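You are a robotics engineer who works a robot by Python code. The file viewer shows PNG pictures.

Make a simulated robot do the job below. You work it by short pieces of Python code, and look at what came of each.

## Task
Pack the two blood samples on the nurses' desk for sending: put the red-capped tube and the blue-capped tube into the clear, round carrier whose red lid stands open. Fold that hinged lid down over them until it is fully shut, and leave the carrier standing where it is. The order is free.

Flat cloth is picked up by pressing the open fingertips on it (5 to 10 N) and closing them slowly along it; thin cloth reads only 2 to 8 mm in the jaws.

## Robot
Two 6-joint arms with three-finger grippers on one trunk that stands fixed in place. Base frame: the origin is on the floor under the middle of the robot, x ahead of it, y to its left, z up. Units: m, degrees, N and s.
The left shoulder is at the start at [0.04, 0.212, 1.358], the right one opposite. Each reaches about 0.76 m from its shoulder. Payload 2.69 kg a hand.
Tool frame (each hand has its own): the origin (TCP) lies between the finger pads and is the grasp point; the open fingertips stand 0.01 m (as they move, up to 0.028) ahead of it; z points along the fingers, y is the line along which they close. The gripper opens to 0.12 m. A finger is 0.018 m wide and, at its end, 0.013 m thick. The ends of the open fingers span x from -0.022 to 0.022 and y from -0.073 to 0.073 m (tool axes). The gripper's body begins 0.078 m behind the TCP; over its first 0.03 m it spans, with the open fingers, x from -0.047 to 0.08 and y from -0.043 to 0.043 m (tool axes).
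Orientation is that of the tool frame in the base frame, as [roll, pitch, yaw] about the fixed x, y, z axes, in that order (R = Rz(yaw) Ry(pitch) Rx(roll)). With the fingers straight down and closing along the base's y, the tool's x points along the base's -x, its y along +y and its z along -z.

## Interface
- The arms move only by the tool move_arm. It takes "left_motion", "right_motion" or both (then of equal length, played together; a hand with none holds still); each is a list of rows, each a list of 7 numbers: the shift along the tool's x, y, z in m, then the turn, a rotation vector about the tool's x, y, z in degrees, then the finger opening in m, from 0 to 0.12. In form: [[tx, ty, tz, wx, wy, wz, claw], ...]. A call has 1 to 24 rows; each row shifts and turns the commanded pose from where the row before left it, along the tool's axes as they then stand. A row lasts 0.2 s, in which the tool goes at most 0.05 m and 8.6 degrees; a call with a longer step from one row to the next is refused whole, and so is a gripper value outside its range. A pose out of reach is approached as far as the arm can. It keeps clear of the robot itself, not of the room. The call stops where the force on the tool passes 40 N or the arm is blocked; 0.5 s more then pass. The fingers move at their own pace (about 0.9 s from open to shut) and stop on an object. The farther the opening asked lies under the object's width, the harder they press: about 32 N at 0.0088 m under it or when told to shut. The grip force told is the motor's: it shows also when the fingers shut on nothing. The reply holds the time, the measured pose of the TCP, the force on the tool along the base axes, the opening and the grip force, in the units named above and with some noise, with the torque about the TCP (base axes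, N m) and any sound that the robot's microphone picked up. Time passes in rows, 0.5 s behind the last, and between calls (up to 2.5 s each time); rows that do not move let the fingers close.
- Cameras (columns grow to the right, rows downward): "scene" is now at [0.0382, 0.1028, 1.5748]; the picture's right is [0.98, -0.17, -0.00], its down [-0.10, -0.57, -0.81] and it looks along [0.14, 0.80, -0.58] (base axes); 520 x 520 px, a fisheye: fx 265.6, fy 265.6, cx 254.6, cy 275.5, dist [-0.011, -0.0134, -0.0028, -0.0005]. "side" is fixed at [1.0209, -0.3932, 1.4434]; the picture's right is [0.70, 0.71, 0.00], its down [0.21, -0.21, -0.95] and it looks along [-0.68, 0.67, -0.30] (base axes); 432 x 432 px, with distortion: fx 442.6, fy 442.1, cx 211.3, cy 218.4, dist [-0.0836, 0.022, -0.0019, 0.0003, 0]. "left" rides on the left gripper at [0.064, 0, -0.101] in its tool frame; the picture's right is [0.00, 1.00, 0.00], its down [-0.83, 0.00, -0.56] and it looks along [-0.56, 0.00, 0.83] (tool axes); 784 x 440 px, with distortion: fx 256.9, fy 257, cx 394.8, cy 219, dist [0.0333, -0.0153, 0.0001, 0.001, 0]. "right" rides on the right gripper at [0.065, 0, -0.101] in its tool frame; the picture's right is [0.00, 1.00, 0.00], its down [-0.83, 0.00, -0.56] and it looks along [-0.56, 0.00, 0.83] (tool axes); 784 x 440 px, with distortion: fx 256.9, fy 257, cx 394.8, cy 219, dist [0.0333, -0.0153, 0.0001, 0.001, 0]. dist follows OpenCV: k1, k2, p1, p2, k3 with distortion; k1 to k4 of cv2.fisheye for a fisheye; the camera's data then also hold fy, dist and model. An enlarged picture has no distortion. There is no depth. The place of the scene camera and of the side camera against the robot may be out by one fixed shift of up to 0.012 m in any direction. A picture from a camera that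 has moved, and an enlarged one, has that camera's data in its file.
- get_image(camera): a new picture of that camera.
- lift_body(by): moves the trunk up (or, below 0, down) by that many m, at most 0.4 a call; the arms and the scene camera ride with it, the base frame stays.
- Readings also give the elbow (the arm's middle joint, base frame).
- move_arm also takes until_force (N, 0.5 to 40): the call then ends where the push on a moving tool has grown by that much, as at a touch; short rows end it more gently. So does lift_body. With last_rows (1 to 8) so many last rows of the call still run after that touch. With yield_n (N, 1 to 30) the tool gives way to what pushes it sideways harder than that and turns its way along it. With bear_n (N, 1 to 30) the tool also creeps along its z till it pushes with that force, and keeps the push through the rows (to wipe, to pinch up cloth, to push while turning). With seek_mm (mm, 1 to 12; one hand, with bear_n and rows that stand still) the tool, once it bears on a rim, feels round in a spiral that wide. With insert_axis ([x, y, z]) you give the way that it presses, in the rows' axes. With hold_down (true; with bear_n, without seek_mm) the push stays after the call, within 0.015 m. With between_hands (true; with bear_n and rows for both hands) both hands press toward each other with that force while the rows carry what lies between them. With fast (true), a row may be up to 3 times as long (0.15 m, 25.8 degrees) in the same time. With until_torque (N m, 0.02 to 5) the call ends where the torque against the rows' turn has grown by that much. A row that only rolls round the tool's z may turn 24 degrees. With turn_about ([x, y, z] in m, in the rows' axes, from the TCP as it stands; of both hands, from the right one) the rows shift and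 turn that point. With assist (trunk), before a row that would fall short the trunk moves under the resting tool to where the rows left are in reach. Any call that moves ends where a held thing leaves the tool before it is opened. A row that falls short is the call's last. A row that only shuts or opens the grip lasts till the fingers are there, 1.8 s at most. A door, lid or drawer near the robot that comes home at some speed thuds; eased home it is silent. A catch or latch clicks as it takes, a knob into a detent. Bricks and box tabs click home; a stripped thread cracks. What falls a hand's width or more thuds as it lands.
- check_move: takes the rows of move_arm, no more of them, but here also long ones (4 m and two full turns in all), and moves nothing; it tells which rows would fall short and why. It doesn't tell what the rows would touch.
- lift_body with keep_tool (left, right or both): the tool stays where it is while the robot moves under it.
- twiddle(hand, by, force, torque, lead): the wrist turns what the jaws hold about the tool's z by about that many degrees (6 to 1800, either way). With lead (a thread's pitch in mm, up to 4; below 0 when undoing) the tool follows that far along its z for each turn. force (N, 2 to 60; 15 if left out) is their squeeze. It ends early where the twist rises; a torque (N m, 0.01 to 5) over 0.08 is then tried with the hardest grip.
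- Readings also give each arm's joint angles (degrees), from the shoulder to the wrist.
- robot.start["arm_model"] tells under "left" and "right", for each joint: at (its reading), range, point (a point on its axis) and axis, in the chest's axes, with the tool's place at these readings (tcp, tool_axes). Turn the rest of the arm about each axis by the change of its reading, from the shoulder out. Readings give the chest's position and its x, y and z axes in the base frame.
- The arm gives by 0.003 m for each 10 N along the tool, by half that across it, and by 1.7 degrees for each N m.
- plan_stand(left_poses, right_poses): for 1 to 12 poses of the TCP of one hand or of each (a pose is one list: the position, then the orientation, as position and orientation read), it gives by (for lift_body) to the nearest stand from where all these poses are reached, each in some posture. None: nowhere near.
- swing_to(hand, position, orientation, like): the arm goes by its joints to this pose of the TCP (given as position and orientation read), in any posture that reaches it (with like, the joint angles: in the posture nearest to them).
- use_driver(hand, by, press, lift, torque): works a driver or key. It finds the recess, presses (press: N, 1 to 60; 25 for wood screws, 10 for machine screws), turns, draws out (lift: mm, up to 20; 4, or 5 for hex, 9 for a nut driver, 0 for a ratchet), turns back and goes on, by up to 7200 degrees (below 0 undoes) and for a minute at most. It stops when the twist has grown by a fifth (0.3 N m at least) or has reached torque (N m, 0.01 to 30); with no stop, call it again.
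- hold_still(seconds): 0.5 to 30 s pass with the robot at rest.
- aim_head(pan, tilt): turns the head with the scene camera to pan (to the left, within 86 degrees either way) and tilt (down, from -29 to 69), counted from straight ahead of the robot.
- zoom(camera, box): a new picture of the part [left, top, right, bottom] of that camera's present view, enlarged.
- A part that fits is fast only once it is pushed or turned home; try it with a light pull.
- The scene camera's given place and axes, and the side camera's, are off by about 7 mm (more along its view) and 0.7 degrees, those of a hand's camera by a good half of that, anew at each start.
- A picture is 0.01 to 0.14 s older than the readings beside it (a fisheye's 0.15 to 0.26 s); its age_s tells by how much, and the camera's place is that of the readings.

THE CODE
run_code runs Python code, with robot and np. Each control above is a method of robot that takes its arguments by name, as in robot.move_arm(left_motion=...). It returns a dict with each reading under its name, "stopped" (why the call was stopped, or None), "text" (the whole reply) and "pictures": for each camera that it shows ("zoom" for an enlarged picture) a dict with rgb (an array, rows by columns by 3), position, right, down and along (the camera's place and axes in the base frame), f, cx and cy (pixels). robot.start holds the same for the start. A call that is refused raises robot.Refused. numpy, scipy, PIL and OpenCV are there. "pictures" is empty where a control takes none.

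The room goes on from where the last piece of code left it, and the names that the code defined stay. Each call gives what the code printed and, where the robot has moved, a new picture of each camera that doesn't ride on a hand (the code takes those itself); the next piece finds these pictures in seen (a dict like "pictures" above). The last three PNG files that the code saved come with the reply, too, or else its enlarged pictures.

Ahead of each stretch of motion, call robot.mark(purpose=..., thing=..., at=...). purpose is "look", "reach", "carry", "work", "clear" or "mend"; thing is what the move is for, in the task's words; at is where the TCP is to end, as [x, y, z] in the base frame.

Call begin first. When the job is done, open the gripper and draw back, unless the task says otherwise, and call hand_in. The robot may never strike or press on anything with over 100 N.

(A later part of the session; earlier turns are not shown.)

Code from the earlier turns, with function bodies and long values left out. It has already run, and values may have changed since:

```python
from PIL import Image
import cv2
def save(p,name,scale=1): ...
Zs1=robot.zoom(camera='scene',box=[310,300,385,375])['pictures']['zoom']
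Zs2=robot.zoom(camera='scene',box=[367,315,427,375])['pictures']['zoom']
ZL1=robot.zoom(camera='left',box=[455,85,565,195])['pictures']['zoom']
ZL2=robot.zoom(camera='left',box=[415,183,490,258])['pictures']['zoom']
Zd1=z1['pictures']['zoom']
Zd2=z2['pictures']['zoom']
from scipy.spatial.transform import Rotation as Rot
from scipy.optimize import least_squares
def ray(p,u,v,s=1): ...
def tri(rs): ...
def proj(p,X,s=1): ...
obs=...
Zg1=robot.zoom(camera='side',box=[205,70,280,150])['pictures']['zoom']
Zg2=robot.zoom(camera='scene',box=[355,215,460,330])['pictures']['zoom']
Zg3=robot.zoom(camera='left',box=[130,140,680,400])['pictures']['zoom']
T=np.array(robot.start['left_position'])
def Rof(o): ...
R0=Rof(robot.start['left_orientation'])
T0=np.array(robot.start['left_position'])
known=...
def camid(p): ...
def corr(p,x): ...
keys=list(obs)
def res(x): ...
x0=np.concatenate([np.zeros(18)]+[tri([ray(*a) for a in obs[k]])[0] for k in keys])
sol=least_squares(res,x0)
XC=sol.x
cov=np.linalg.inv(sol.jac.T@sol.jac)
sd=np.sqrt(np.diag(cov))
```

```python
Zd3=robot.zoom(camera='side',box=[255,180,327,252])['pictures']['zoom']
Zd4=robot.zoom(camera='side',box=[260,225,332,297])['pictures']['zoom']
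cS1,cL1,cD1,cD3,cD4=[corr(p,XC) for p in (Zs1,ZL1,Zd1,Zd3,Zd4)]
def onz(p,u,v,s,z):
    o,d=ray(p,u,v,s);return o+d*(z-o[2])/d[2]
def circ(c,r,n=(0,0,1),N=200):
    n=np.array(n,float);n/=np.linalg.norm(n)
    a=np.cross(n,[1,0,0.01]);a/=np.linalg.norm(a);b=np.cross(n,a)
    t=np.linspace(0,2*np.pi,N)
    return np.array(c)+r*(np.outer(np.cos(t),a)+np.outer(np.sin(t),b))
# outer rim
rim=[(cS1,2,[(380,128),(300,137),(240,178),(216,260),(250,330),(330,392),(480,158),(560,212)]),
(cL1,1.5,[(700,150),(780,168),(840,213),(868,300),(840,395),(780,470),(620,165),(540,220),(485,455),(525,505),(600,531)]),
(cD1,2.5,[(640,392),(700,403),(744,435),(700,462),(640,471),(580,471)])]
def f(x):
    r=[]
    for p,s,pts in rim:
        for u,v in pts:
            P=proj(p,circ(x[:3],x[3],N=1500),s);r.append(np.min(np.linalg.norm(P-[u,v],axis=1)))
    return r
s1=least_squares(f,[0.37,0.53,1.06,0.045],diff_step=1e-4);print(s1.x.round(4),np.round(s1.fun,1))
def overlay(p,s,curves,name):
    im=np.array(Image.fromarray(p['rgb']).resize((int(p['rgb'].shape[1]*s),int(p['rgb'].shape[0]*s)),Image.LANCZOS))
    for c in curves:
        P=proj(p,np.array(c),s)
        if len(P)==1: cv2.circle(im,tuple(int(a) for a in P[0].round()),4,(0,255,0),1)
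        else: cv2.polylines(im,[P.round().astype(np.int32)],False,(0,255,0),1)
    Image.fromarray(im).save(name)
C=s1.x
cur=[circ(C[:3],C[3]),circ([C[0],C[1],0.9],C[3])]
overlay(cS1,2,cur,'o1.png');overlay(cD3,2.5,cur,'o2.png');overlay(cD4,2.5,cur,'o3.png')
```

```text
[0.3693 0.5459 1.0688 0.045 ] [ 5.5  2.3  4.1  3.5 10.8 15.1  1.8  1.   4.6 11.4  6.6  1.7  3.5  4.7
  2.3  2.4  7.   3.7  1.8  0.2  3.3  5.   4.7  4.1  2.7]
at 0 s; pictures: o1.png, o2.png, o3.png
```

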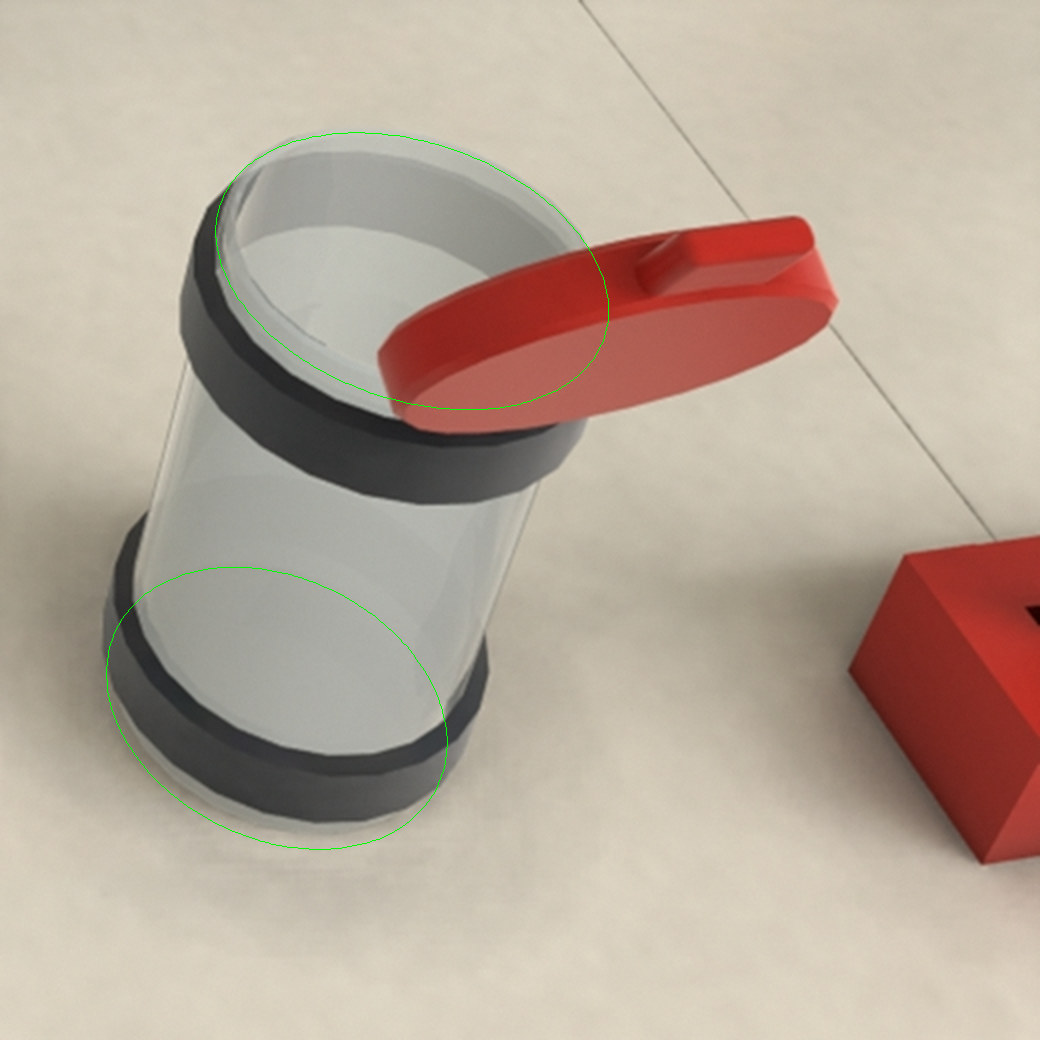

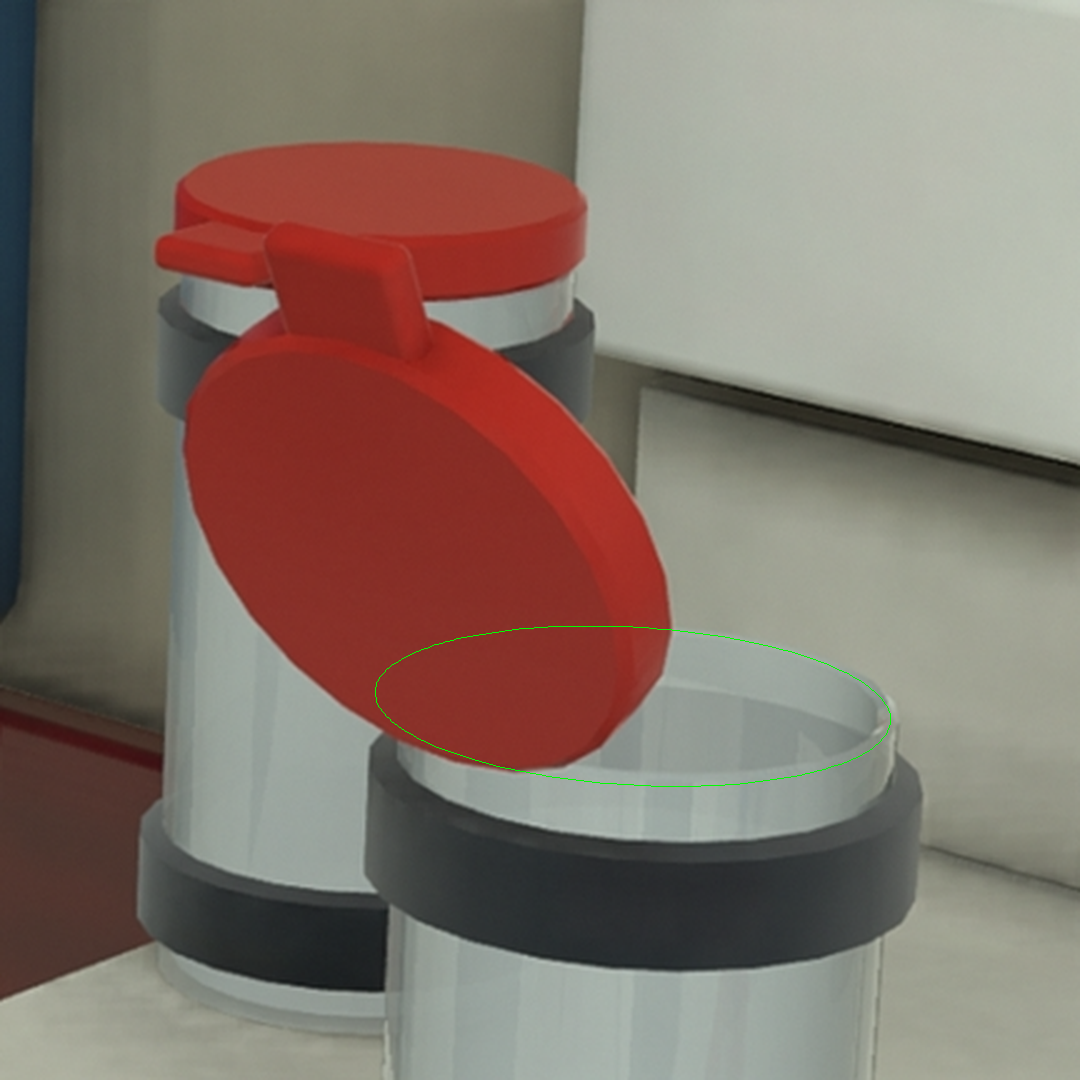

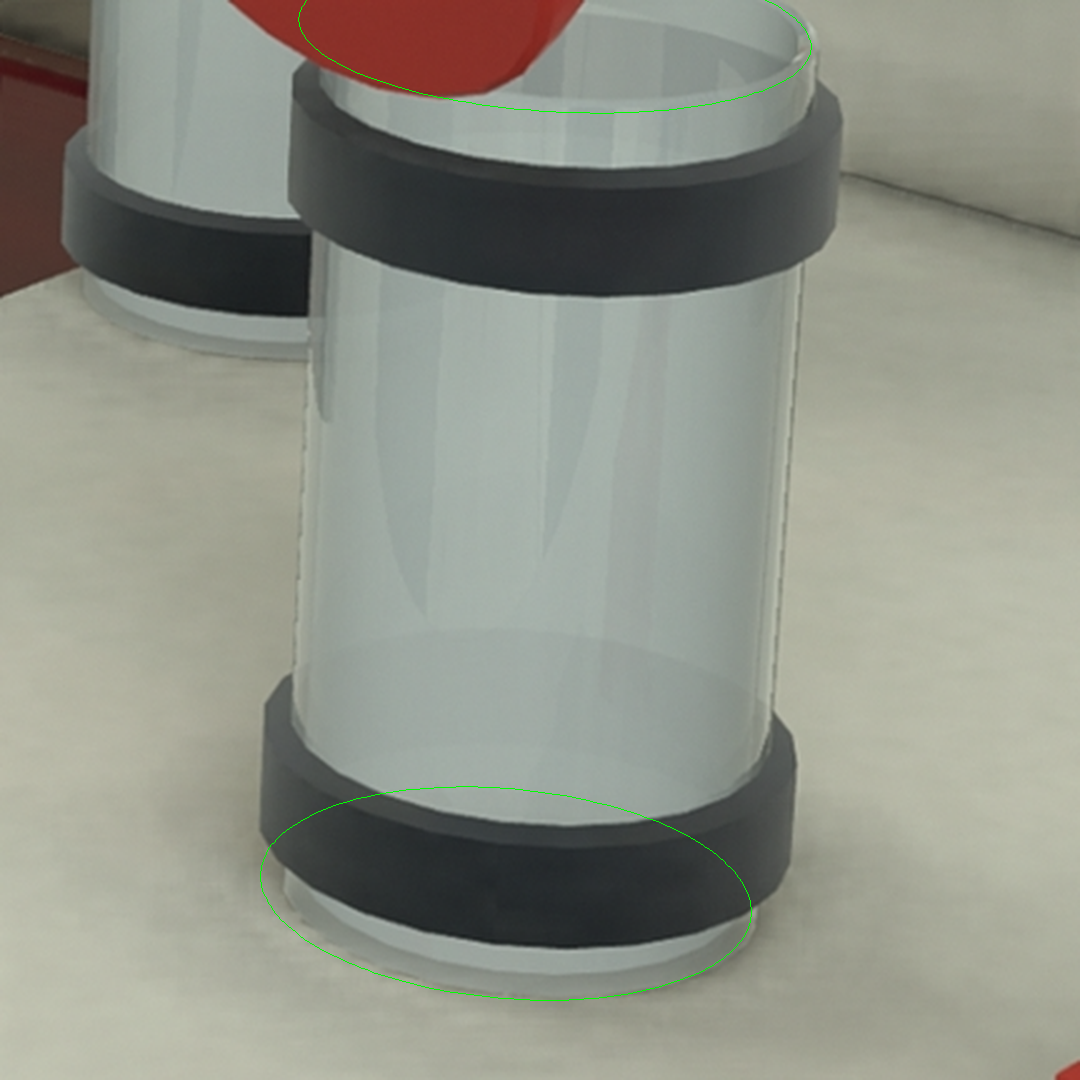

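```python
cg1,cg2,cg3=[corr(p,XC) for p in (Zg1,Zg2,Zg3)]
def tool(X): return (R0.T@(X-T0)).round(4)
for n,o in {'Akn':[(cg3,1417,313,2),(cg2,116,357,2)],'Tkn':[(cg3,132,414,2),(cg2,599,735,2)],'Abase':[(cg3,1218,693,2),(cg2,274,295,2)],
 'screw1':[(cg1,266,91,2.5),(cg2,655,242,2)],'screw2':[(cg1,418,89,2.5),(cg2,825,230,2)],'screw3':[(cg1,265,321,2.5),(cg2,563,421,2)],'screw4':[(cg1,415,324,2.5),(cg2,722,407,2)],
 'padtopA':[(cg1,655,626,2.5),(cg2,134,390,2),(cg3,1290,310,2)]}.items():
    X,e=tri([ray(*a) for a in o]);print(n,tool(X),e)
def ontoolx(p,u,v,s,x):
    o,d=ray(p,u,v,s);o=R0.T@(o-T0);d=R0.T@d;return (o+d*(x-o[0])/d[0]).round(4)
print('Bkn',ontoolx(cg1,890,611,2.5,-0.024),'top',ontoolx(cg1,885,567,2.5,-0.022),'bot',ontoolx(cg1,882,654,2.5,-0.022),'Bbase',ontoolx(cg1,736,376,2.5,-0.026))
# bands & lid
bands=[(cS1,2,[(195,240),(190,290),(235,368),(300,415),(400,443)]),
(cL1,1.5,[(530,190),(600,148),(690,126),(780,146),(835,190),(560,526),(505,500)]),
(cD3,2.5,[(371,755),(400,795),(520,843),(680,861),(830,845),(900,820),(922,790)])]
def f(x):
    r=[]
    for p,s,pts in bands:
        for u,v in pts:
            X=onz(p,u,v,s,x[2]); P=proj(p,circ(x[:3],x[3],N=3000),s);r.append(np.min(np.linalg.norm(P-[u,v],axis=1))*np.sign(np.linalg.norm(X[:2]-x[:2])-x[3]))
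    return r
s2=least_squares(f,[0.37,0.548,1.057,0.048],diff_step=1e-3);print('band',s2.x.round(4),np.round(s2.fun,1))
lidp=[(cS1,2,[(404,415),(440,431),(520,428),(640,405),(760,360),(832,308),(790,297),(700,305),(600,328),(500,362),(440,390)]),
(cD3,2.5,[(188,450),(205,385),(260,355),(330,356),(420,392),(510,465),(580,555),(614,650),(600,735),(530,770),(420,745),(330,690),(240,590)])]
def lidn(x):
    yaw,a=np.radians(x[4]),np.radians(x[5])
    fwd=np.array([-np.sin(yaw),np.cos(yaw),0]);return -np.sin(a)*fwd+np.cos(a)*np.array([0,0,1]),np.cos(a)*fwd+np.sin(a)*np.array([0,0,1])
def f(x):
    r=[];n,_=lidn(x)
    for p,s,pts in lidp:
        P=proj(p,circ(x[:3],x[3],n,N=3000),s)
        for u,v in pts:
            o,d=ray(p,u,v,s);X=o+d*((x[:3]-o)@n)/(d@n)
            r.append(np.min(np.linalg.norm(P-[u,v],axis=1))*np.sign(np.linalg.norm(X-x[:3])-x[3]))
    return r
s3=least_squares(f,[0.371,0.474,1.105,0.044,0.5,115],diff_step=1e-3,x_scale=[.01,.01,.01,.01,10,10]);print('lid',s3.x.round(4),np.round(s3.fun,1))
n,e=lidn(s3.x);c=s3.x[:3]
cur=[circ(c,s3.x[3],n),circ(c-0.014*n,s3.x[3],n),circ(s2.x[:3],s2.x[3]),circ([*s2.x[:2],1.069],0.0435),circ([*s2.x[:2],1.069],0.040)]
overlay(cS1,2,cur,'o1.png');overlay(cD3,2.5,cur,'o2.png');overlay(cL1,2,cur,'o3.png')
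```

```text
Akn [ 0.0246  0.0707 -0.0423] [0.2, 0.2]
Tkn [ 0.0099 -0.0724 -0.04  ] [0.0, 0.0]
Abase [ 0.0219  0.0308 -0.0803] [0.2, 0.2]
screw1 [ 0.0178 -0.0423 -0.1269] [0.2, 0.2]
screw2 [-0.0161 -0.0424 -0.1269] [0.2, 0.2]
screw3 [ 0.0176 -0.0423 -0.0911] [0.2, 0.2]
screw4 [-0.0161 -0.0424 -0.0911] [0.1, 0.1]
padtopA [ 0.0222  0.0622 -0.0368] [0.6, 1.0, 1.0]
Bkn [-0.024   0.0705 -0.0409] top [-0.022   0.0712 -0.0482] bot [-0.022   0.0712 -0.0334] Bbase [-0.026   0.0251 -0.0816]
band [0.3705 0.5484 1.0557 0.0483] [-0.   6.7  9.   7.4 -1.2  4.9  0.6 -2.6 -6.7 -3.   1.1 -2.  -3.5 -5.9
 -2.4 -1.6 -3.3  0.4  4. ]
lid [3.711000e-01 4.735000e-01 1.111000e+00 4.360000e-02 2.420000e-02
 1.157065e+02] [ 1.3 -0.5  0.3  0.3 -6.2  2.2  3.7  2.6 -0.2 -3.7 -5.  -2.   2.9  1.2
  1.3  0.2 -3.8 -4.  -3.5  3.4  3.8 -0.4 -1.1 -4. ]
at 0 s; pictures: o1.png, o2.png, o3.png
```

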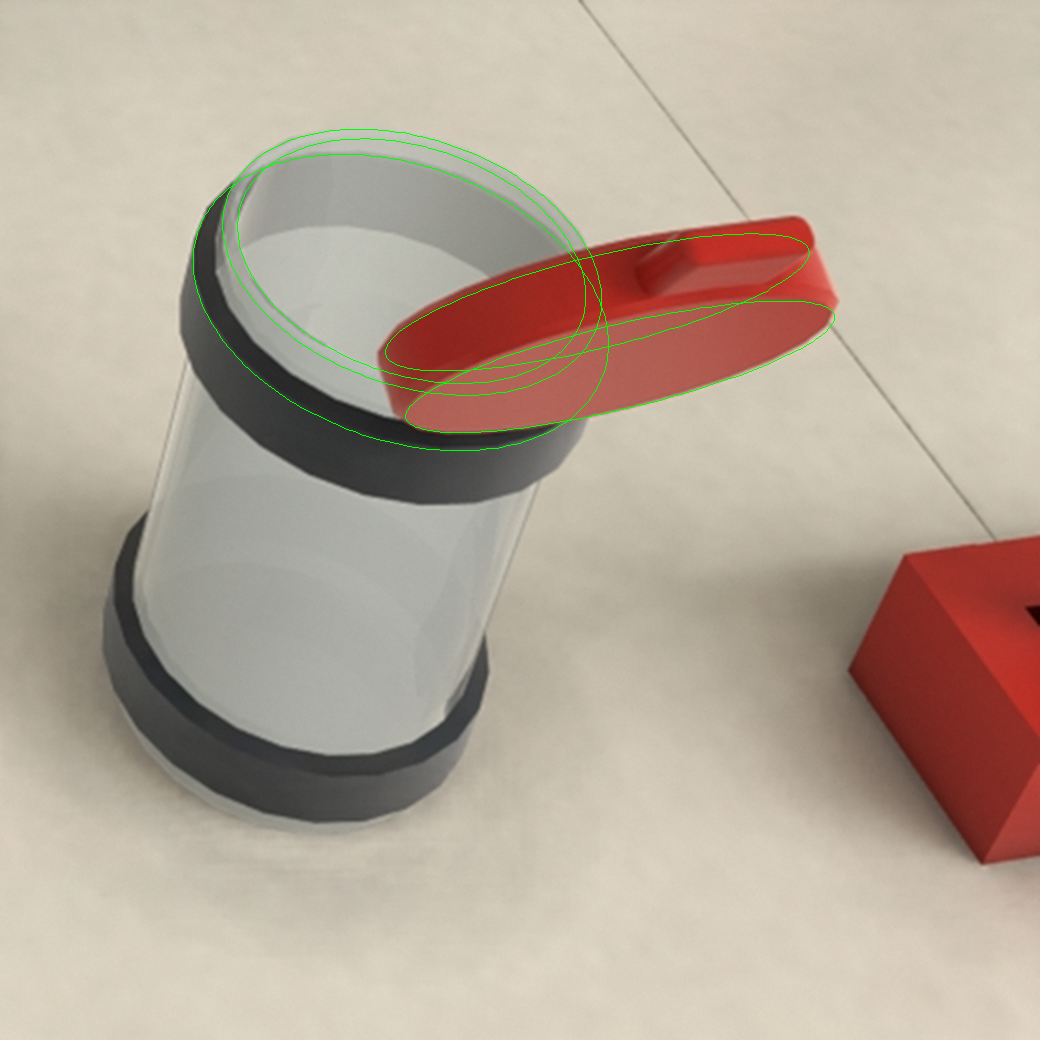

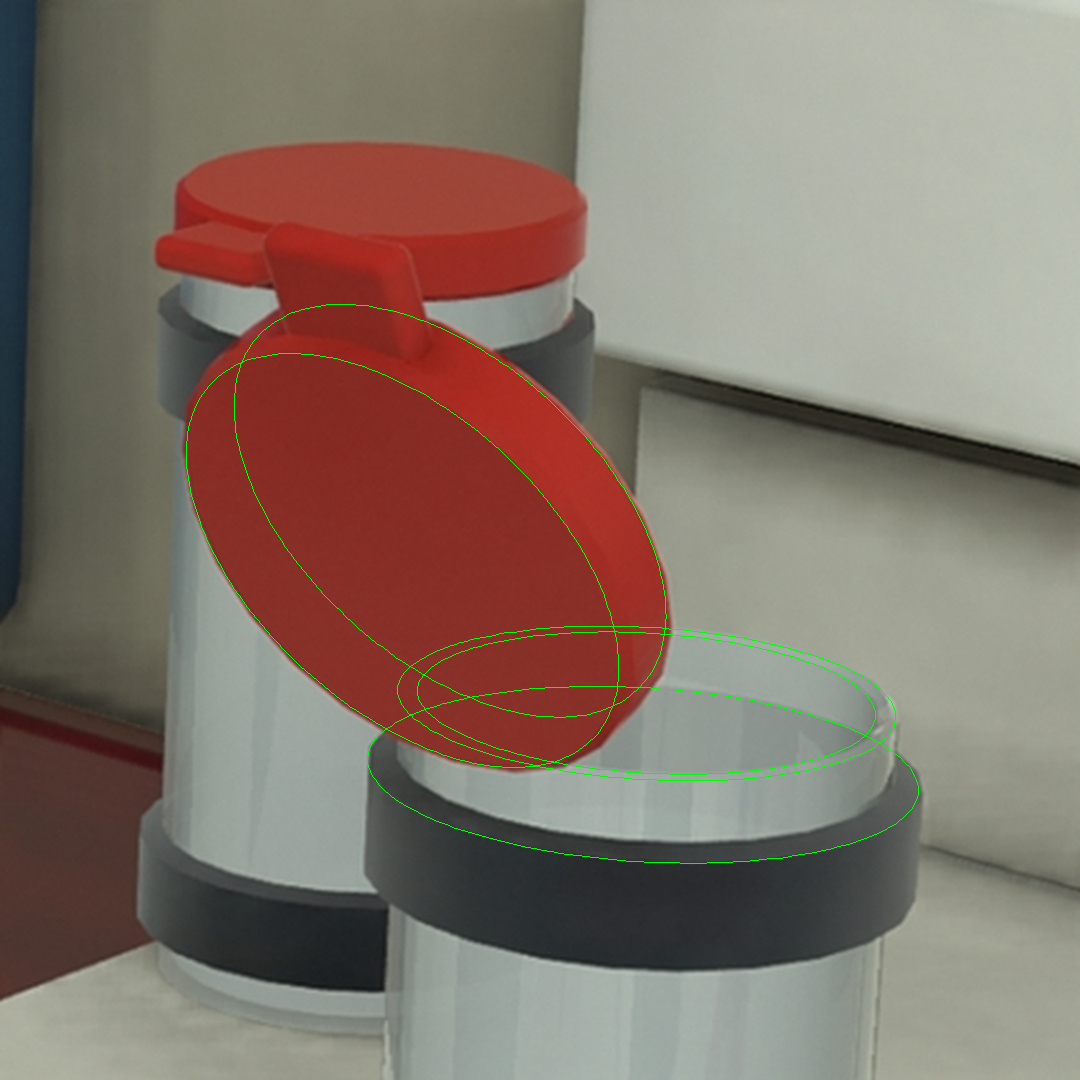

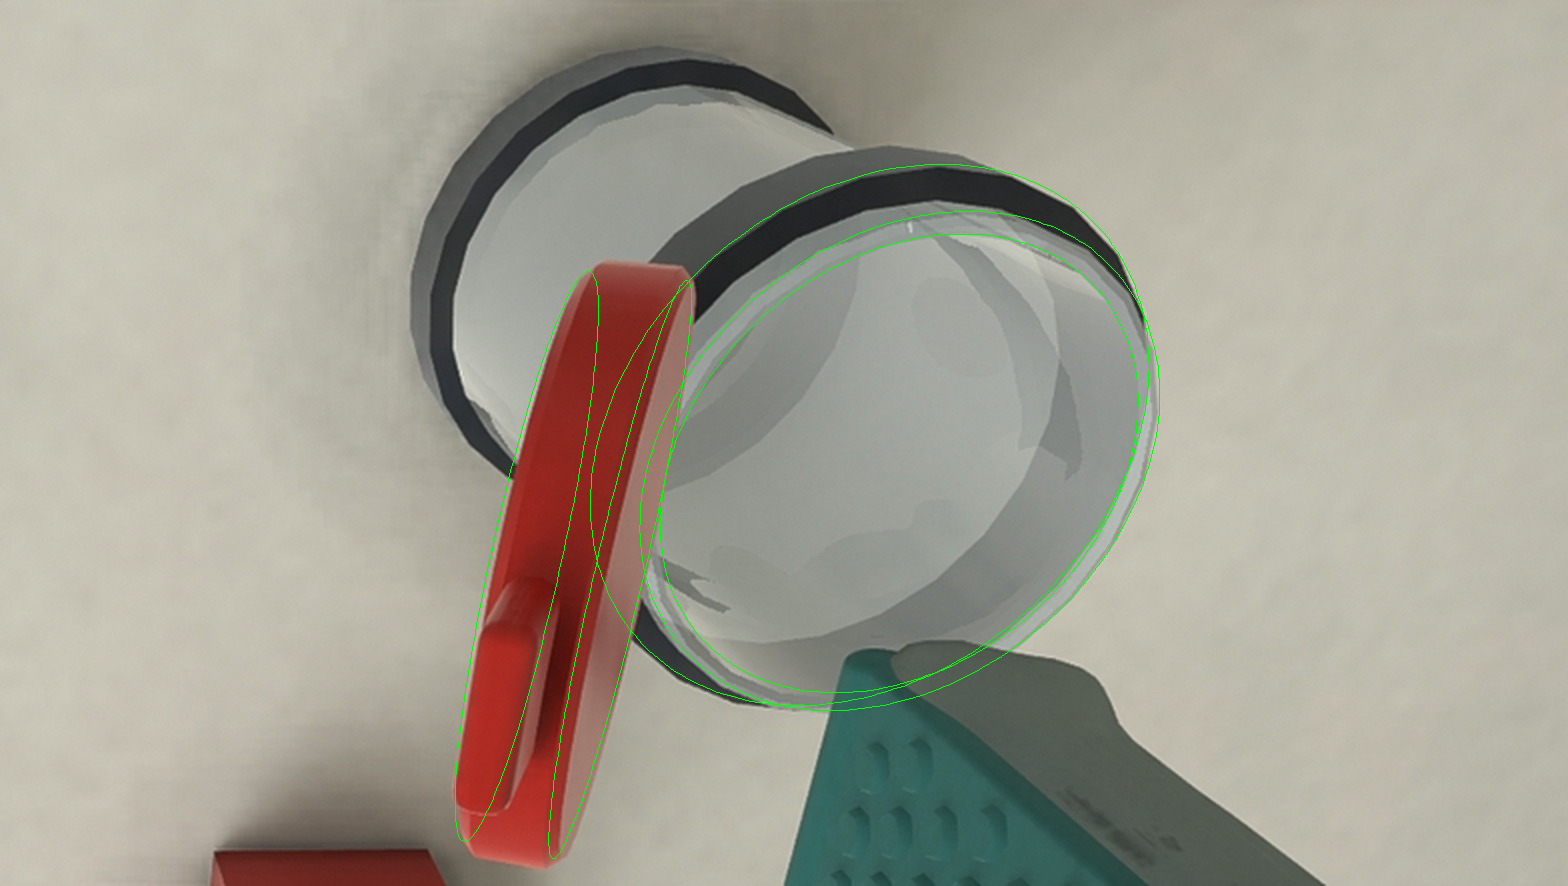

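```python
AM=robot.start['arm_model']['left']
q_at=np.array(AM['at']);PT=np.array(AM['point']);AX=np.array(AM['axis']);RG=np.array(AM['range'])
def fk(q,cz=1.3576,full=False):
    R=np.eye(3);t=np.zeros(3);pts=[]
    for i in range(7):
        pts.append(R@PT[i]+t+[0,0,cz])
        if i==2: continue
        Ri=Rot.from_rotvec(AX[i]/np.linalg.norm(AX[i])*np.radians(q[i]-q_at[i])).as_matrix()
        t=t+R@(PT[i]-Ri@PT[i]);R=R@Ri
    p=R@np.array(AM['tcp'])+t+[0,0,cz];Rt=R@np.array(AM['tool_axes']).T
    return (p,Rt,np.array(pts)) if full else (p,Rt)
idx=[0,1,3,4,5,6]
def ik(p,R,q0,cz):
    def f(x):
        q=np.zeros(7);q[idx]=x;pp,RR=fk(q,cz)
        return np.concatenate([(pp-p)*1000,Rot.from_matrix(RR.T@R).as_rotvec()*200,(x-np.array(q0)[idx])*1e-3])
    s=least_squares(f,np.clip(np.array(q0,float)[idx],RG[idx,0]+.01,RG[idx,1]-.01),bounds=(RG[idx,0],RG[idx,1]))
    q=np.zeros(7);q[idx]=s.x;return q,np.linalg.norm(s.fun[:6])
RD=np.diag([-1.,1,-1])
def ori(az,tilt,side=0):
    # fingers down, leaning outward by tilt toward azimuth az; closing axis level
    return Rot.from_euler('z',az,degrees=True).as_matrix()@Rot.from_euler('x',side,degrees=True).as_matrix()@Rot.from_euler('y',-tilt,degrees=True).as_matrix()@RD
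print(ori(0,30).round(2))
q0=np.array(robot.start['left_joint angles'])
for name,P,az in (('red',[0.56,0.499,0.995],29),('blue',[0.60,0.499,0.995],27),('car',[0.375,0.553,0.997],45)):
  for cz in (1.3576,1.28,1.22):
    for tilt in ((0,10) if name=='car' else (20,25,30,35,40)):
        R=ori(az,tilt);p=np.array(P)-0.018*R[:,2]
        q,e=ik(p,R,[20,100,0,50,90,-60,0],cz);print(name,cz,tilt,q.round(0),round(e,1))
```

```text
[[-0.87  0.    0.5 ]
 [ 0.    1.    0.  ]
 [-0.5   0.   -0.87]]
red 1.3576 20 [ 60.  28.   0.  26.  13. -69.   4.] 0.0
red 1.3576 25 [ 49.  29.   0.  44.  15. -71.   8.] 0.0
red 1.3576 30 [ 42.  30.   0.  54.  16. -70.  12.] 0.0
red 1.3576 35 [ 36.  31.   0.  61.  16. -67.  16.] 0.0
red 1.3576 40 [ 31.  31.   0.  66.  14. -62.  19.] 0.0
red 1.28 20 [ 60.  30.   0.  43.  13. -86.   6.] 0.0
red 1.28 25 [ 53.  32.   0.  55.  16. -86.  10.] 0.0
red 1.28 30 [ 46.  33.   0.  64.  17. -84.  13.] 0.0
red 1.28 35 [ 41.  34.   0.  71.  17. -81.  16.] 0.0
red 1.28 40 [ 36.  35.   0.  77.  17. -77.  19.] 0.0
red 1.22 20 [ 66.  31.   0.  45.  11. -94.   5.] 0.0
red 1.22 25 [ 59.  32.   0.  58.  14. -95.   9.] 0.0
red 1.22 30 [ 53.  34.   0.  67.  16. -93.  12.] 0.0
red 1.22 35 [ 47.  35.   0.  74.  18. -90.  15.] 0.0
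red 1.22 40 [ 42.  36.   0.  81.  18. -86.  18.] 0.0
blue 1.3576 20 [ 67.  26.   0.  12.  10. -57.   1.] 22.7
blue 1.3576 25 [ 66.  26.   0.  12.  10. -54.   1.] 10.6
blue 1.3576 30 [ 61.  26.   0.  20.  11. -54.   3.] 0.0
blue 1.3576 35 [ 50.  27.   0.  39.  13. -57.   8.] 0.0
blue 1.3576 40 [ 43.  27.   0.  48.  13. -55.  11.] 0.0
blue 1.28 20 [ 76.  27.   0.  12.   6. -67.   1.] 11.8
blue 1.28 25 [ 71.  27.   0.  21.   8. -69.   2.] 0.0
blue 1.28 30 [ 59.  29.   0.  42.  12. -74.   6.] 0.0
blue 1.28 35 [ 51.  29.   0.  53.  13. -73.   9.] 0.0
blue 1.28 40 [ 46.  30.   0.  61.  14. -70.  12.] 0.0
blue 1.22 20 [ 83.  27.   0.  12.   3. -74.   0.] 9.1
blue 1.22 25 [ 74.  28.   0.  29.   7. -80.   2.] 0.0
blue 1.22 30 [ 64.  29.   0.  47.  11. -83.   5.] 0.0
blue 1.22 35 [ 57.  30.   0.  58.  13. -82.   8.] 0.0
blue 1.22 40 [ 51.  31.   0.  66.  14. -80.  11.] 0.0
car 1.3576 0 [  33.   50.    0.   58.   41. -100.   20.] 0.0
car 1.3576 10 [ 18.  56.   0.  76.  47. -91.  33.] 0.0
car 1.28 0 [  39.   54.    0.   65.   43. -112.   23.] 0.0
car 1.28 10 [  24.   62.    0.   82.   53. -102.   36.] 0.0
car 1.22 0 [-43. 125.   0.  65. 138. -63.  23.] 0.0
car 1.22 10 [-29. 117.   0.  83. 113. -57.  42.] 0.0
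at 0 s; pictures: none, as the robot has not moved
```

```python
for name,P in (('red',[0.56,0.499,0.995]),('blue',[0.60,0.499,0.995])):
  for cz in (1.28,1.22):
    for az in (0,-10,-20):
      for tilt in ((20,23,26) if name=='red' else (28,31,34)):
        R=ori(az,tilt);p=np.array(P)-0.018*R[:,2]
        q,e=ik(p,R,[-70,144,0,40,160,-50,0],cz);print(name,cz,az,tilt,q.round(0),round(e,1))
print('down branch')
for cz in (1.3576,1.30,1.26):
    for z,tilt,az in ((1.19,25,20),(1.19,15,0),(1.19,15,-60),(1.12,10,0),(1.07,5,0),(1.02,5,0),(1.07,5,-90),(1.02,5,-90)):
        q,e=ik(np.array([0.372,0.546,z]),ori(az,tilt),[30,55,0,60,45,-95,20],cz);print(cz,z,tilt,az,q.round(0),round(e,1))
def rows_to(p0,R0_,p1,R1,g):
    return list(R0_.T@(np.array(p1)-p0))+list(np.degrees(Rot.from_matrix(R0_.T@R1).as_rotvec()))+[g]
R=ori(29,22);p=np.array([0.56,0.499,0.995])-0.018*R[:,2]
print(robot.check_move(left_motion=[rows_to(T0,R0,p,R,0.04)])['text'])
```

```text
red 1.28 0 20 [-66. 145.   0.  61. 164. -28. -21.] 34.0
red 1.28 0 23 [-66. 144.   0.  63. 164. -24. -21.] 32.1
red 1.28 0 26 [-65. 143.   0.  66. 164. -20. -22.] 30.9
red 1.28 -10 20 [-65. 145.   0.  61. 164. -28. -31.] 44.1
red 1.28 -10 23 [-64. 143.   0.  64. 164. -24. -32.] 44.0
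red 1.28 -10 26 [-63. 142.   0.  67. 164. -20. -32.] 44.2
red 1.28 -20 20 [-64. 144.   0.  62. 164. -29. -41.] 54.5
red 1.28 -20 23 [-63. 142.   0.  65. 164. -25. -42.] 55.8
red 1.28 -20 26 [-61. 141.   0.  68. 164. -21. -42.] 57.4
red 1.22 0 20 [-60. 144.   0.  57. 164. -38. -23.] 25.1
red 1.22 0 23 [-58. 143.   0.  60. 164. -34. -24.] 22.6
red 1.22 0 26 [-57. 141.   0.  64. 164. -29. -25.] 20.5
red 1.22 -10 20 [-58. 143.   0.  59. 164. -37. -33.] 35.0
red 1.22 -10 23 [-57. 142.   0.  62. 164. -33. -34.] 34.0
red 1.22 -10 26 [-55. 140.   0.  66. 164. -29. -35.] 33.4
red 1.22 -20 20 [-57. 142.   0.  60. 164. -38. -43.] 45.2
red 1.22 -20 23 [-55. 141.   0.  64. 164. -34. -44.] 45.6
red 1.22 -20 26 [-53. 139.   0.  67. 164. -30. -45.] 46.3
blue 1.28 0 28 [-66. 146.   0.  64. 164. -16. -19.] 48.5
blue 1.28 0 31 [-66. 146.   0.  65. 164. -13. -18.] 46.7
blue 1.28 0 34 [-66. 145.   0.  67. 164.  -9. -18.] 45.6
blue 1.28 -10 28 [-66. 146.   0.  64. 164. -17. -27.] 61.4
blue 1.28 -10 31 [-66. 146.   0.  65. 164. -14. -27.] 61.6
blue 1.28 -10 34 [-66. 145.   0.  67. 164. -10. -27.] 62.4
blue 1.28 -20 28 [-66. 146.   0.  63. 164. -19. -36.] 75.5
blue 1.28 -20 31 [-66. 146.   0.  65. 164. -15. -36.] 77.4
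blue 1.28 -20 34 [-65. 145.   0.  68. 164. -12. -36.] 79.7
blue 1.22 0 28 [-62. 147.   0.  59. 164. -26. -19.] 38.0
blue 1.22 0 31 [-60. 145.   0.  62. 164. -22. -20.] 36.4
blue 1.22 0 34 [-59. 144.   0.  65. 164. -18. -20.] 35.3
blue 1.22 -10 28 [-60. 145.   0.  61. 164. -26. -29.] 52.3
blue 1.22 -10 31 [-58. 144.   0.  64. 164. -22. -30.] 52.2
blue 1.22 -10 34 [-57. 143.   0.  67. 164. -18. -30.] 52.5
blue 1.22 -20 28 [-58. 144.   0.  63. 164. -26. -39.] 66.6
blue 1.22 -20 31 [-57. 143.   0.  66. 164. -23. -40.] 67.9
blue 1.22 -20 34 [-55. 142.   0.  69. 164. -19. -40.] 69.5
down branch
1.3576 1.19 25 20 [  8.  90.   0.  94.  81. -78.  25.] 14.5
1.3576 1.19 15 0 [  29.   74.    0.   84.   73. -103.   -6.] 0.0
1.3576 1.19 15 -60 [  43.   66.    0.   66.   68. -115.  -77.] 13.4
1.3576 1.12 10 0 [  25.   67.    0.   80.   65. -101.  -10.] 0.0
1.3576 1.07 5 0 [  27.   59.    0.   73.   54. -102.  -15.] 0.0
1.3576 1.02 5 0 [ 24.  55.   0.  68.  51. -95. -18.] 0.0
1.3576 1.07 5 -90 [  38.   54.    0.   60.   47. -109. -114.] 0.0
1.3576 1.02 5 -90 [  35.   51.    0.   54.   45. -102. -116.] 0.0
1.3 1.19 25 20 [ 20.  90.   0.  94.  82. -88.  23.] 5.0
1.3 1.19 15 0 [  44.   71.    0.   82.   67. -115.   -8.] 6.0
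1.3 1.19 15 -60 [  44.   72.    0.   73.   76. -115.  -70.] 33.4
1.3 1.12 10 0 [  37.   66.    0.   79.   62. -112.  -11.] 0.0
1.3 1.07 5 0 [  35.   61.    0.   75.   54. -112.  -14.] 0.0
1.3 1.02 5 0 [  28.   59.    0.   73.   54. -104.  -15.] 0.0
1.3 1.07 5 -90 [  41.   58.    0.   66.   51. -115. -110.] 9.3
1.3 1.02 5 -90 [  39.   54.    0.   60.   47. -110. -113.] 0.0
1.26 1.19 25 20 [  43.   77.    0.   92.   69. -110.   18.] 0.0
1.26 1.19 15 0 [  47.   74.    0.   84.   71. -115.   -6.] 21.9
1.26 1.19 15 -60 [  46.   76.    0.   76.   81. -115.  -67.] 48.2
1.26 1.12 10 0 [  41.   69.    0.   81.   64. -115.   -9.] 9.7
1.26 1.07 5 0 [  38.   63.    0.   77.   57. -115.  -13.] 7.4
1.26 1.02 5 0 [  33.   60.    0.   74.   55. -110.  -14.] 0.0
1.26 1.07 5 -90 [  39.   64.    0.   73.   60. -115. -105.] 24.2
1.26 1.02 5 -90 [  42.   57.    0.   64.   49. -115. -112.] 5.0
left hand would fall short: row 1 (row 1: joint 1, 2 at its end (1 is at the shoulder); short by 0.076 m and 7.0 degrees; another posture of the arm reaches the last pose; with assist the robot looks for a place from which the rows are in reach)
at 0 s; pictures: scene, side
```

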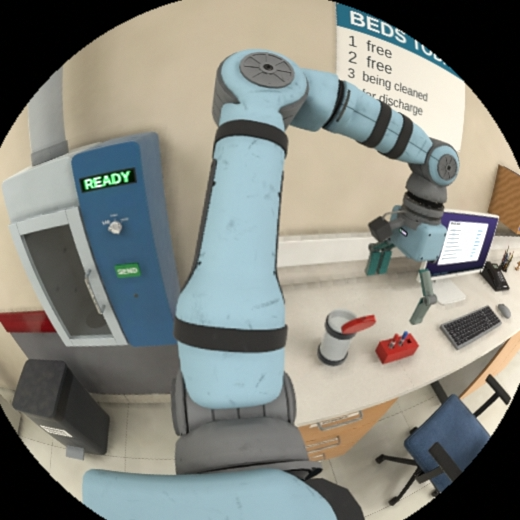

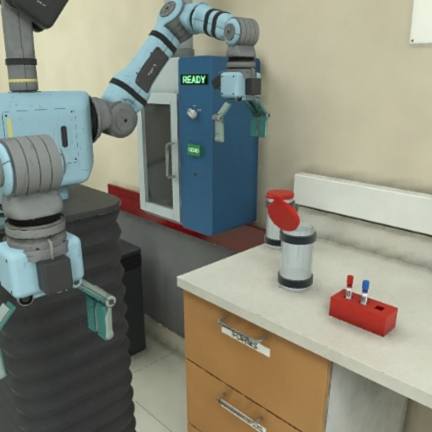

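```python
Za=robot.zoom(camera='scene',box=[200,30,480,240])['pictures']['zoom']
Zb=robot.zoom(camera='side',box=[90,0,280,150])['pictures']['zoom']
ca,cb=corr(Za,XC),corr(Zb,XC)
_,_,pts=fk(q0,1.3576,True)
def sph(p,c,r): return circ(c,r,c-p['position'])
for p,nm in ((ca,'o1.png'),(cb,'o2.png')):
    overlay(p,2,[sph(p,pts[3],0.05),sph(p,pts[4],0.04),sph(p,(pts[4]+pts[5])/2,0.04),sph(p,pts[5],0.05)],nm)
CC=np.array([0.3705,0.5485]);H=np.array([0.3705,0.5024,1.073])
def lidpts(a):
    P=[]
    for z in (1.069,1.084):
        for r in (0.045,0.035,0.025,0.012): P.append(circ([*CC,z],r,N=48))
    P.append(np.array([[CC[0]+x,CC[1]+y,z] for x in np.linspace(-.016,.016,7) for y in (0.048,0.054,0.06,0.065) for z in (1.073,1.080)]))
    P=np.vstack(P);return Rot.from_euler('x',a,degrees=True).apply(P-H)+H
carpts=np.vstack([circ([*CC,z],r,N=72) for z in np.linspace(0.9,1.069,24) for r in (0.040,0.0435)])
print('other carrier',onz(cD3,381,190,2.5,1.084))
def dseg(P,a,b):
    t=np.clip((P-a)@(b-a)/max((b-a)@(b-a),1e-12),0,1);return np.linalg.norm(P-a-np.outer(t,b-a),axis=1)
def dbox(P,lo,hi):
    lo,hi=np.array(lo),np.array(hi);d=np.maximum(lo-P,P-hi)
    return np.linalg.norm(np.maximum(d,0),axis=1)+np.minimum(d.max(1),0)
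def tipz(g): return -0.081+np.sqrt(0.0587**2-(g/2+0.011-0.028)**2)+0.0505
def armclear(q,cz,P,g):
    p,R,pts=fk(q,cz,True);Q=(P-p)@R
    return dict(up=dseg(P,pts[1],pts[3]).min()-.05,fore=min(dseg(P,pts[3],pts[4]).min()-.045,dseg(P,pts[4],pts[5]).min()-.04),
      wrist=dseg(P,pts[5],p-0.15*R[:,2]).min()-.05,body=dbox(Q,[-.047,-.043,-.14],[.085,.043,-.078]).min(),fing=dbox(Q,[-.025,-g/2-.02,-.08],[.025,g/2+.02,tipz(g)]).min())
OB=np.vstack([lidpts(115),carpts])
def fmt(d): return {k:round(float(v)*1000) for k,v in d.items()}
for name,P,tilt in (('red',[0.56,0.499,0.995],20),('blue',[0.60,0.499,0.995],31)):
    for az in (10,20,28,40):
        R=ori(az,tilt);p=np.array(P)-0.018*R[:,2]
        q,e=ik(p,R,[55,30,0,40,15,-70,5],1.3576);print(name,az,q.round(0),round(e,1),fmt(armclear(q,1.3576,OB,0.04)))
for h in (0.10,0.16):
    R=ori(28,20);p=np.array([0.56,0.499,0.995])-0.018*R[:,2]-h*R[:,2]
    q1,e=ik(p,R,[55,30,0,40,15,-70,5],1.3576);print(h,p,q1.round(0),e)
    for t in np.linspace(0,1,11):
        q=q0+(q1-q0)*t;pp,RR,pts=fk(q,1.3576,True);print(round(t,1),pp.round(3),RR[:,2].round(2),pts[3].round(2),pts[5].round(2),fmt(armclear(q,1.3576,OB,0.12)))
```

```text
other carrier [0.14312795 0.76639152 1.084     ]
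red 10 [ 66.  31.   0.  12.  20. -63. -23.] 0.8 {'up': 109, 'fore': 23, 'wrist': 42, 'body': 10, 'fing': 85}
red 20 [ 60.  30.   0.  24.  17. -68.  -8.] 0.0 {'up': 99, 'fore': 18, 'wrist': 46, 'body': 6, 'fing': 83}
red 28 [ 60.  29.   0.  26.  13. -69.   3.] 0.0 {'up': 99, 'fore': 20, 'wrist': 49, 'body': 7, 'fing': 83}
red 40 [ 62.  27.   0.  22.   6. -68.  17.] 0.0 {'up': 105, 'fore': 32, 'wrist': 57, 'body': 28, 'fing': 81}
blue 10 [ 64.  30.   0.  12.  26. -50. -25.] 1.9 {'up': 104, 'fore': 10, 'wrist': 40, 'body': 33, 'fing': 109}
blue 20 [ 58.  28.   0.  24.  18. -55.  -7.] 0.0 {'up': 98, 'fore': 10, 'wrist': 48, 'body': 30, 'fing': 109}
blue 28 [ 58.  26.   0.  26.  11. -56.   6.] 0.0 {'up': 100, 'fore': 19, 'wrist': 56, 'body': 35, 'fing': 111}
blue 40 [ 63.  23.   0.  17.  -1. -52.  22.] 0.0 {'up': 114, 'fore': 44, 'wrist': 71, 'body': 60, 'fing': 111}
0.1 [0.52436567 0.48005289 1.10588373] [ 51.  34.   0.  64.  19. -98.  11.] 2.4989756138810098e-05
0.0 [0.325 0.366 1.324] [-0. -0. -1.] [0.09 0.38 1.59] [0.33 0.37 1.54] {'up': 384, 'fore': 342, 'wrist': 265, 'body': 233, 'fing': 141}
0.1 [0.337 0.421 1.331] [ 0.13  0.02 -0.99] [0.07 0.43 1.56] [0.31 0.42 1.55] {'up': 380, 'fore': 340, 'wrist': 260, 'body': 237, 'fing': 149}
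0.2 [0.346 0.475 1.327] [ 0.25  0.06 -0.97] [0.05 0.46 1.52] [0.29 0.46 1.54] {'up': 371, 'fore': 332, 'wrist': 252, 'body': 228, 'fing': 140}
0.3 [0.355 0.523 1.313] [ 0.34  0.09 -0.94] [0.05 0.49 1.47] [0.28 0.5  1.52] {'up': 356, 'fore': 317, 'wrist': 240, 'body': 205, 'fing': 119}
0.4 [0.365 0.562 1.289] [ 0.4   0.12 -0.91] [0.05 0.5  1.41] [0.28 0.54 1.49] {'up': 331, 'fore': 294, 'wrist': 221, 'body': 177, 'fing': 97}
0.5 [0.38  0.589 1.255] [ 0.43  0.15 -0.89] [0.07 0.5  1.36] [0.28 0.56 1.45] {'up': 296, 'fore': 260, 'wrist': 196, 'body': 144, 'fing': 80}
0.6 [0.4   0.6   1.217] [ 0.44  0.16 -0.89] [0.09 0.5  1.32] [0.3  0.56 1.41] {'up': 249, 'fore': 216, 'wrist': 164, 'body': 107, 'fing': 70}
0.7 [0.426 0.594 1.178] [ 0.42  0.17 -0.89] [0.13 0.48 1.28] [0.33 0.56 1.37] {'up': 198, 'fore': 165, 'wrist': 129, 'body': 66, 'fing': 54}
0.8 [0.457 0.571 1.143] [ 0.39  0.16 -0.91] [0.17 0.45 1.25] [0.37 0.54 1.34] {'up': 150, 'fore': 110, 'wrist': 90, 'body': 28, 'fing': 55}
0.9 [0.491 0.532 1.118] [ 0.35  0.16 -0.92] [0.21 0.42 1.23] [0.41 0.5  1.32] {'up': 112, 'fore': 61, 'wrist': 61, 'body': 9, 'fing': 45}
1.0 [0.524 0.48  1.106] [ 0.3   0.16 -0.94] [0.25 0.37 1.22] [0.46 0.44 1.31] {'up': 92, 'fore': 42, 'wrist': 68, 'body': 10, 'fing': 58}
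0.16 [0.50624652 0.47041877 1.16226529] [  53.   36.    0.   75.   21. -110.   13.] 2.9237784266320067e-05
0.0 [0.325 0.366 1.324] [-0. -0. -1.] [0.09 0.38 1.59] [0.33 0.37 1.54] {'up': 384, 'fore': 342, 'wrist': 265, 'body': 233, 'fing': 141}
0.1 [0.329 0.418 1.329] [ 0.11  0.03 -0.99] [0.07 0.43 1.56] [0.31 0.41 1.55] {'up': 380, 'fore': 340, 'wrist': 260, 'body': 236, 'fing': 148}
0.2 [0.334 0.467 1.324] [ 0.2   0.06 -0.98] [0.05 0.46 1.52] [0.29 0.45 1.54] {'up': 372, 'fore': 332, 'wrist': 251, 'body': 229, 'fing': 141}
0.3 [0.34 0.51 1.31] [ 0.28  0.09 -0.96] [0.04 0.48 1.47] [0.28 0.49 1.52] {'up': 358, 'fore': 317, 'wrist': 239, 'body': 209, 'fing': 121}
0.4 [0.35  0.544 1.289] [ 0.33  0.12 -0.94] [0.05 0.5  1.42] [0.28 0.52 1.49] {'up': 334, 'fore': 296, 'wrist': 221, 'body': 184, 'fing': 94}
0.5 [0.365 0.566 1.261] [ 0.37  0.14 -0.92] [0.07 0.51 1.37] [0.28 0.54 1.46] {'up': 301, 'fore': 265, 'wrist': 197, 'body': 154, 'fing': 72}
0.6 [0.385 0.576 1.231] [ 0.38  0.15 -0.91] [0.09 0.5  1.32] [0.3  0.54 1.43] {'up': 254, 'fore': 225, 'wrist': 169, 'body': 119, 'fing': 54}
0.7 [0.411 0.57  1.203] [ 0.38  0.16 -0.91] [0.13 0.48 1.28] [0.33 0.54 1.4 ] {'up': 204, 'fore': 178, 'wrist': 139, 'body': 79, 'fing': 46}
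0.8 [0.442 0.55  1.179] [ 0.36  0.16 -0.92] [0.16 0.46 1.26] [0.36 0.52 1.38] {'up': 156, 'fore': 126, 'wrist': 110, 'body': 45, 'fing': 47}
0.9 [0.475 0.516 1.165] [ 0.33  0.16 -0.93] [0.21 0.42 1.24] [0.4  0.48 1.37] {'up': 115, 'fore': 80, 'wrist': 91, 'body': 32, 'fing': 54}
1.0 [0.506 0.47  1.162] [ 0.3   0.16 -0.94] [0.25 0.38 1.24] [0.44 0.44 1.37] {'up': 93, 'fore': 64, 'wrist': 100, 'body': 33, 'fing': 59}
at 0 s; pictures: o1.png, o2.png
```

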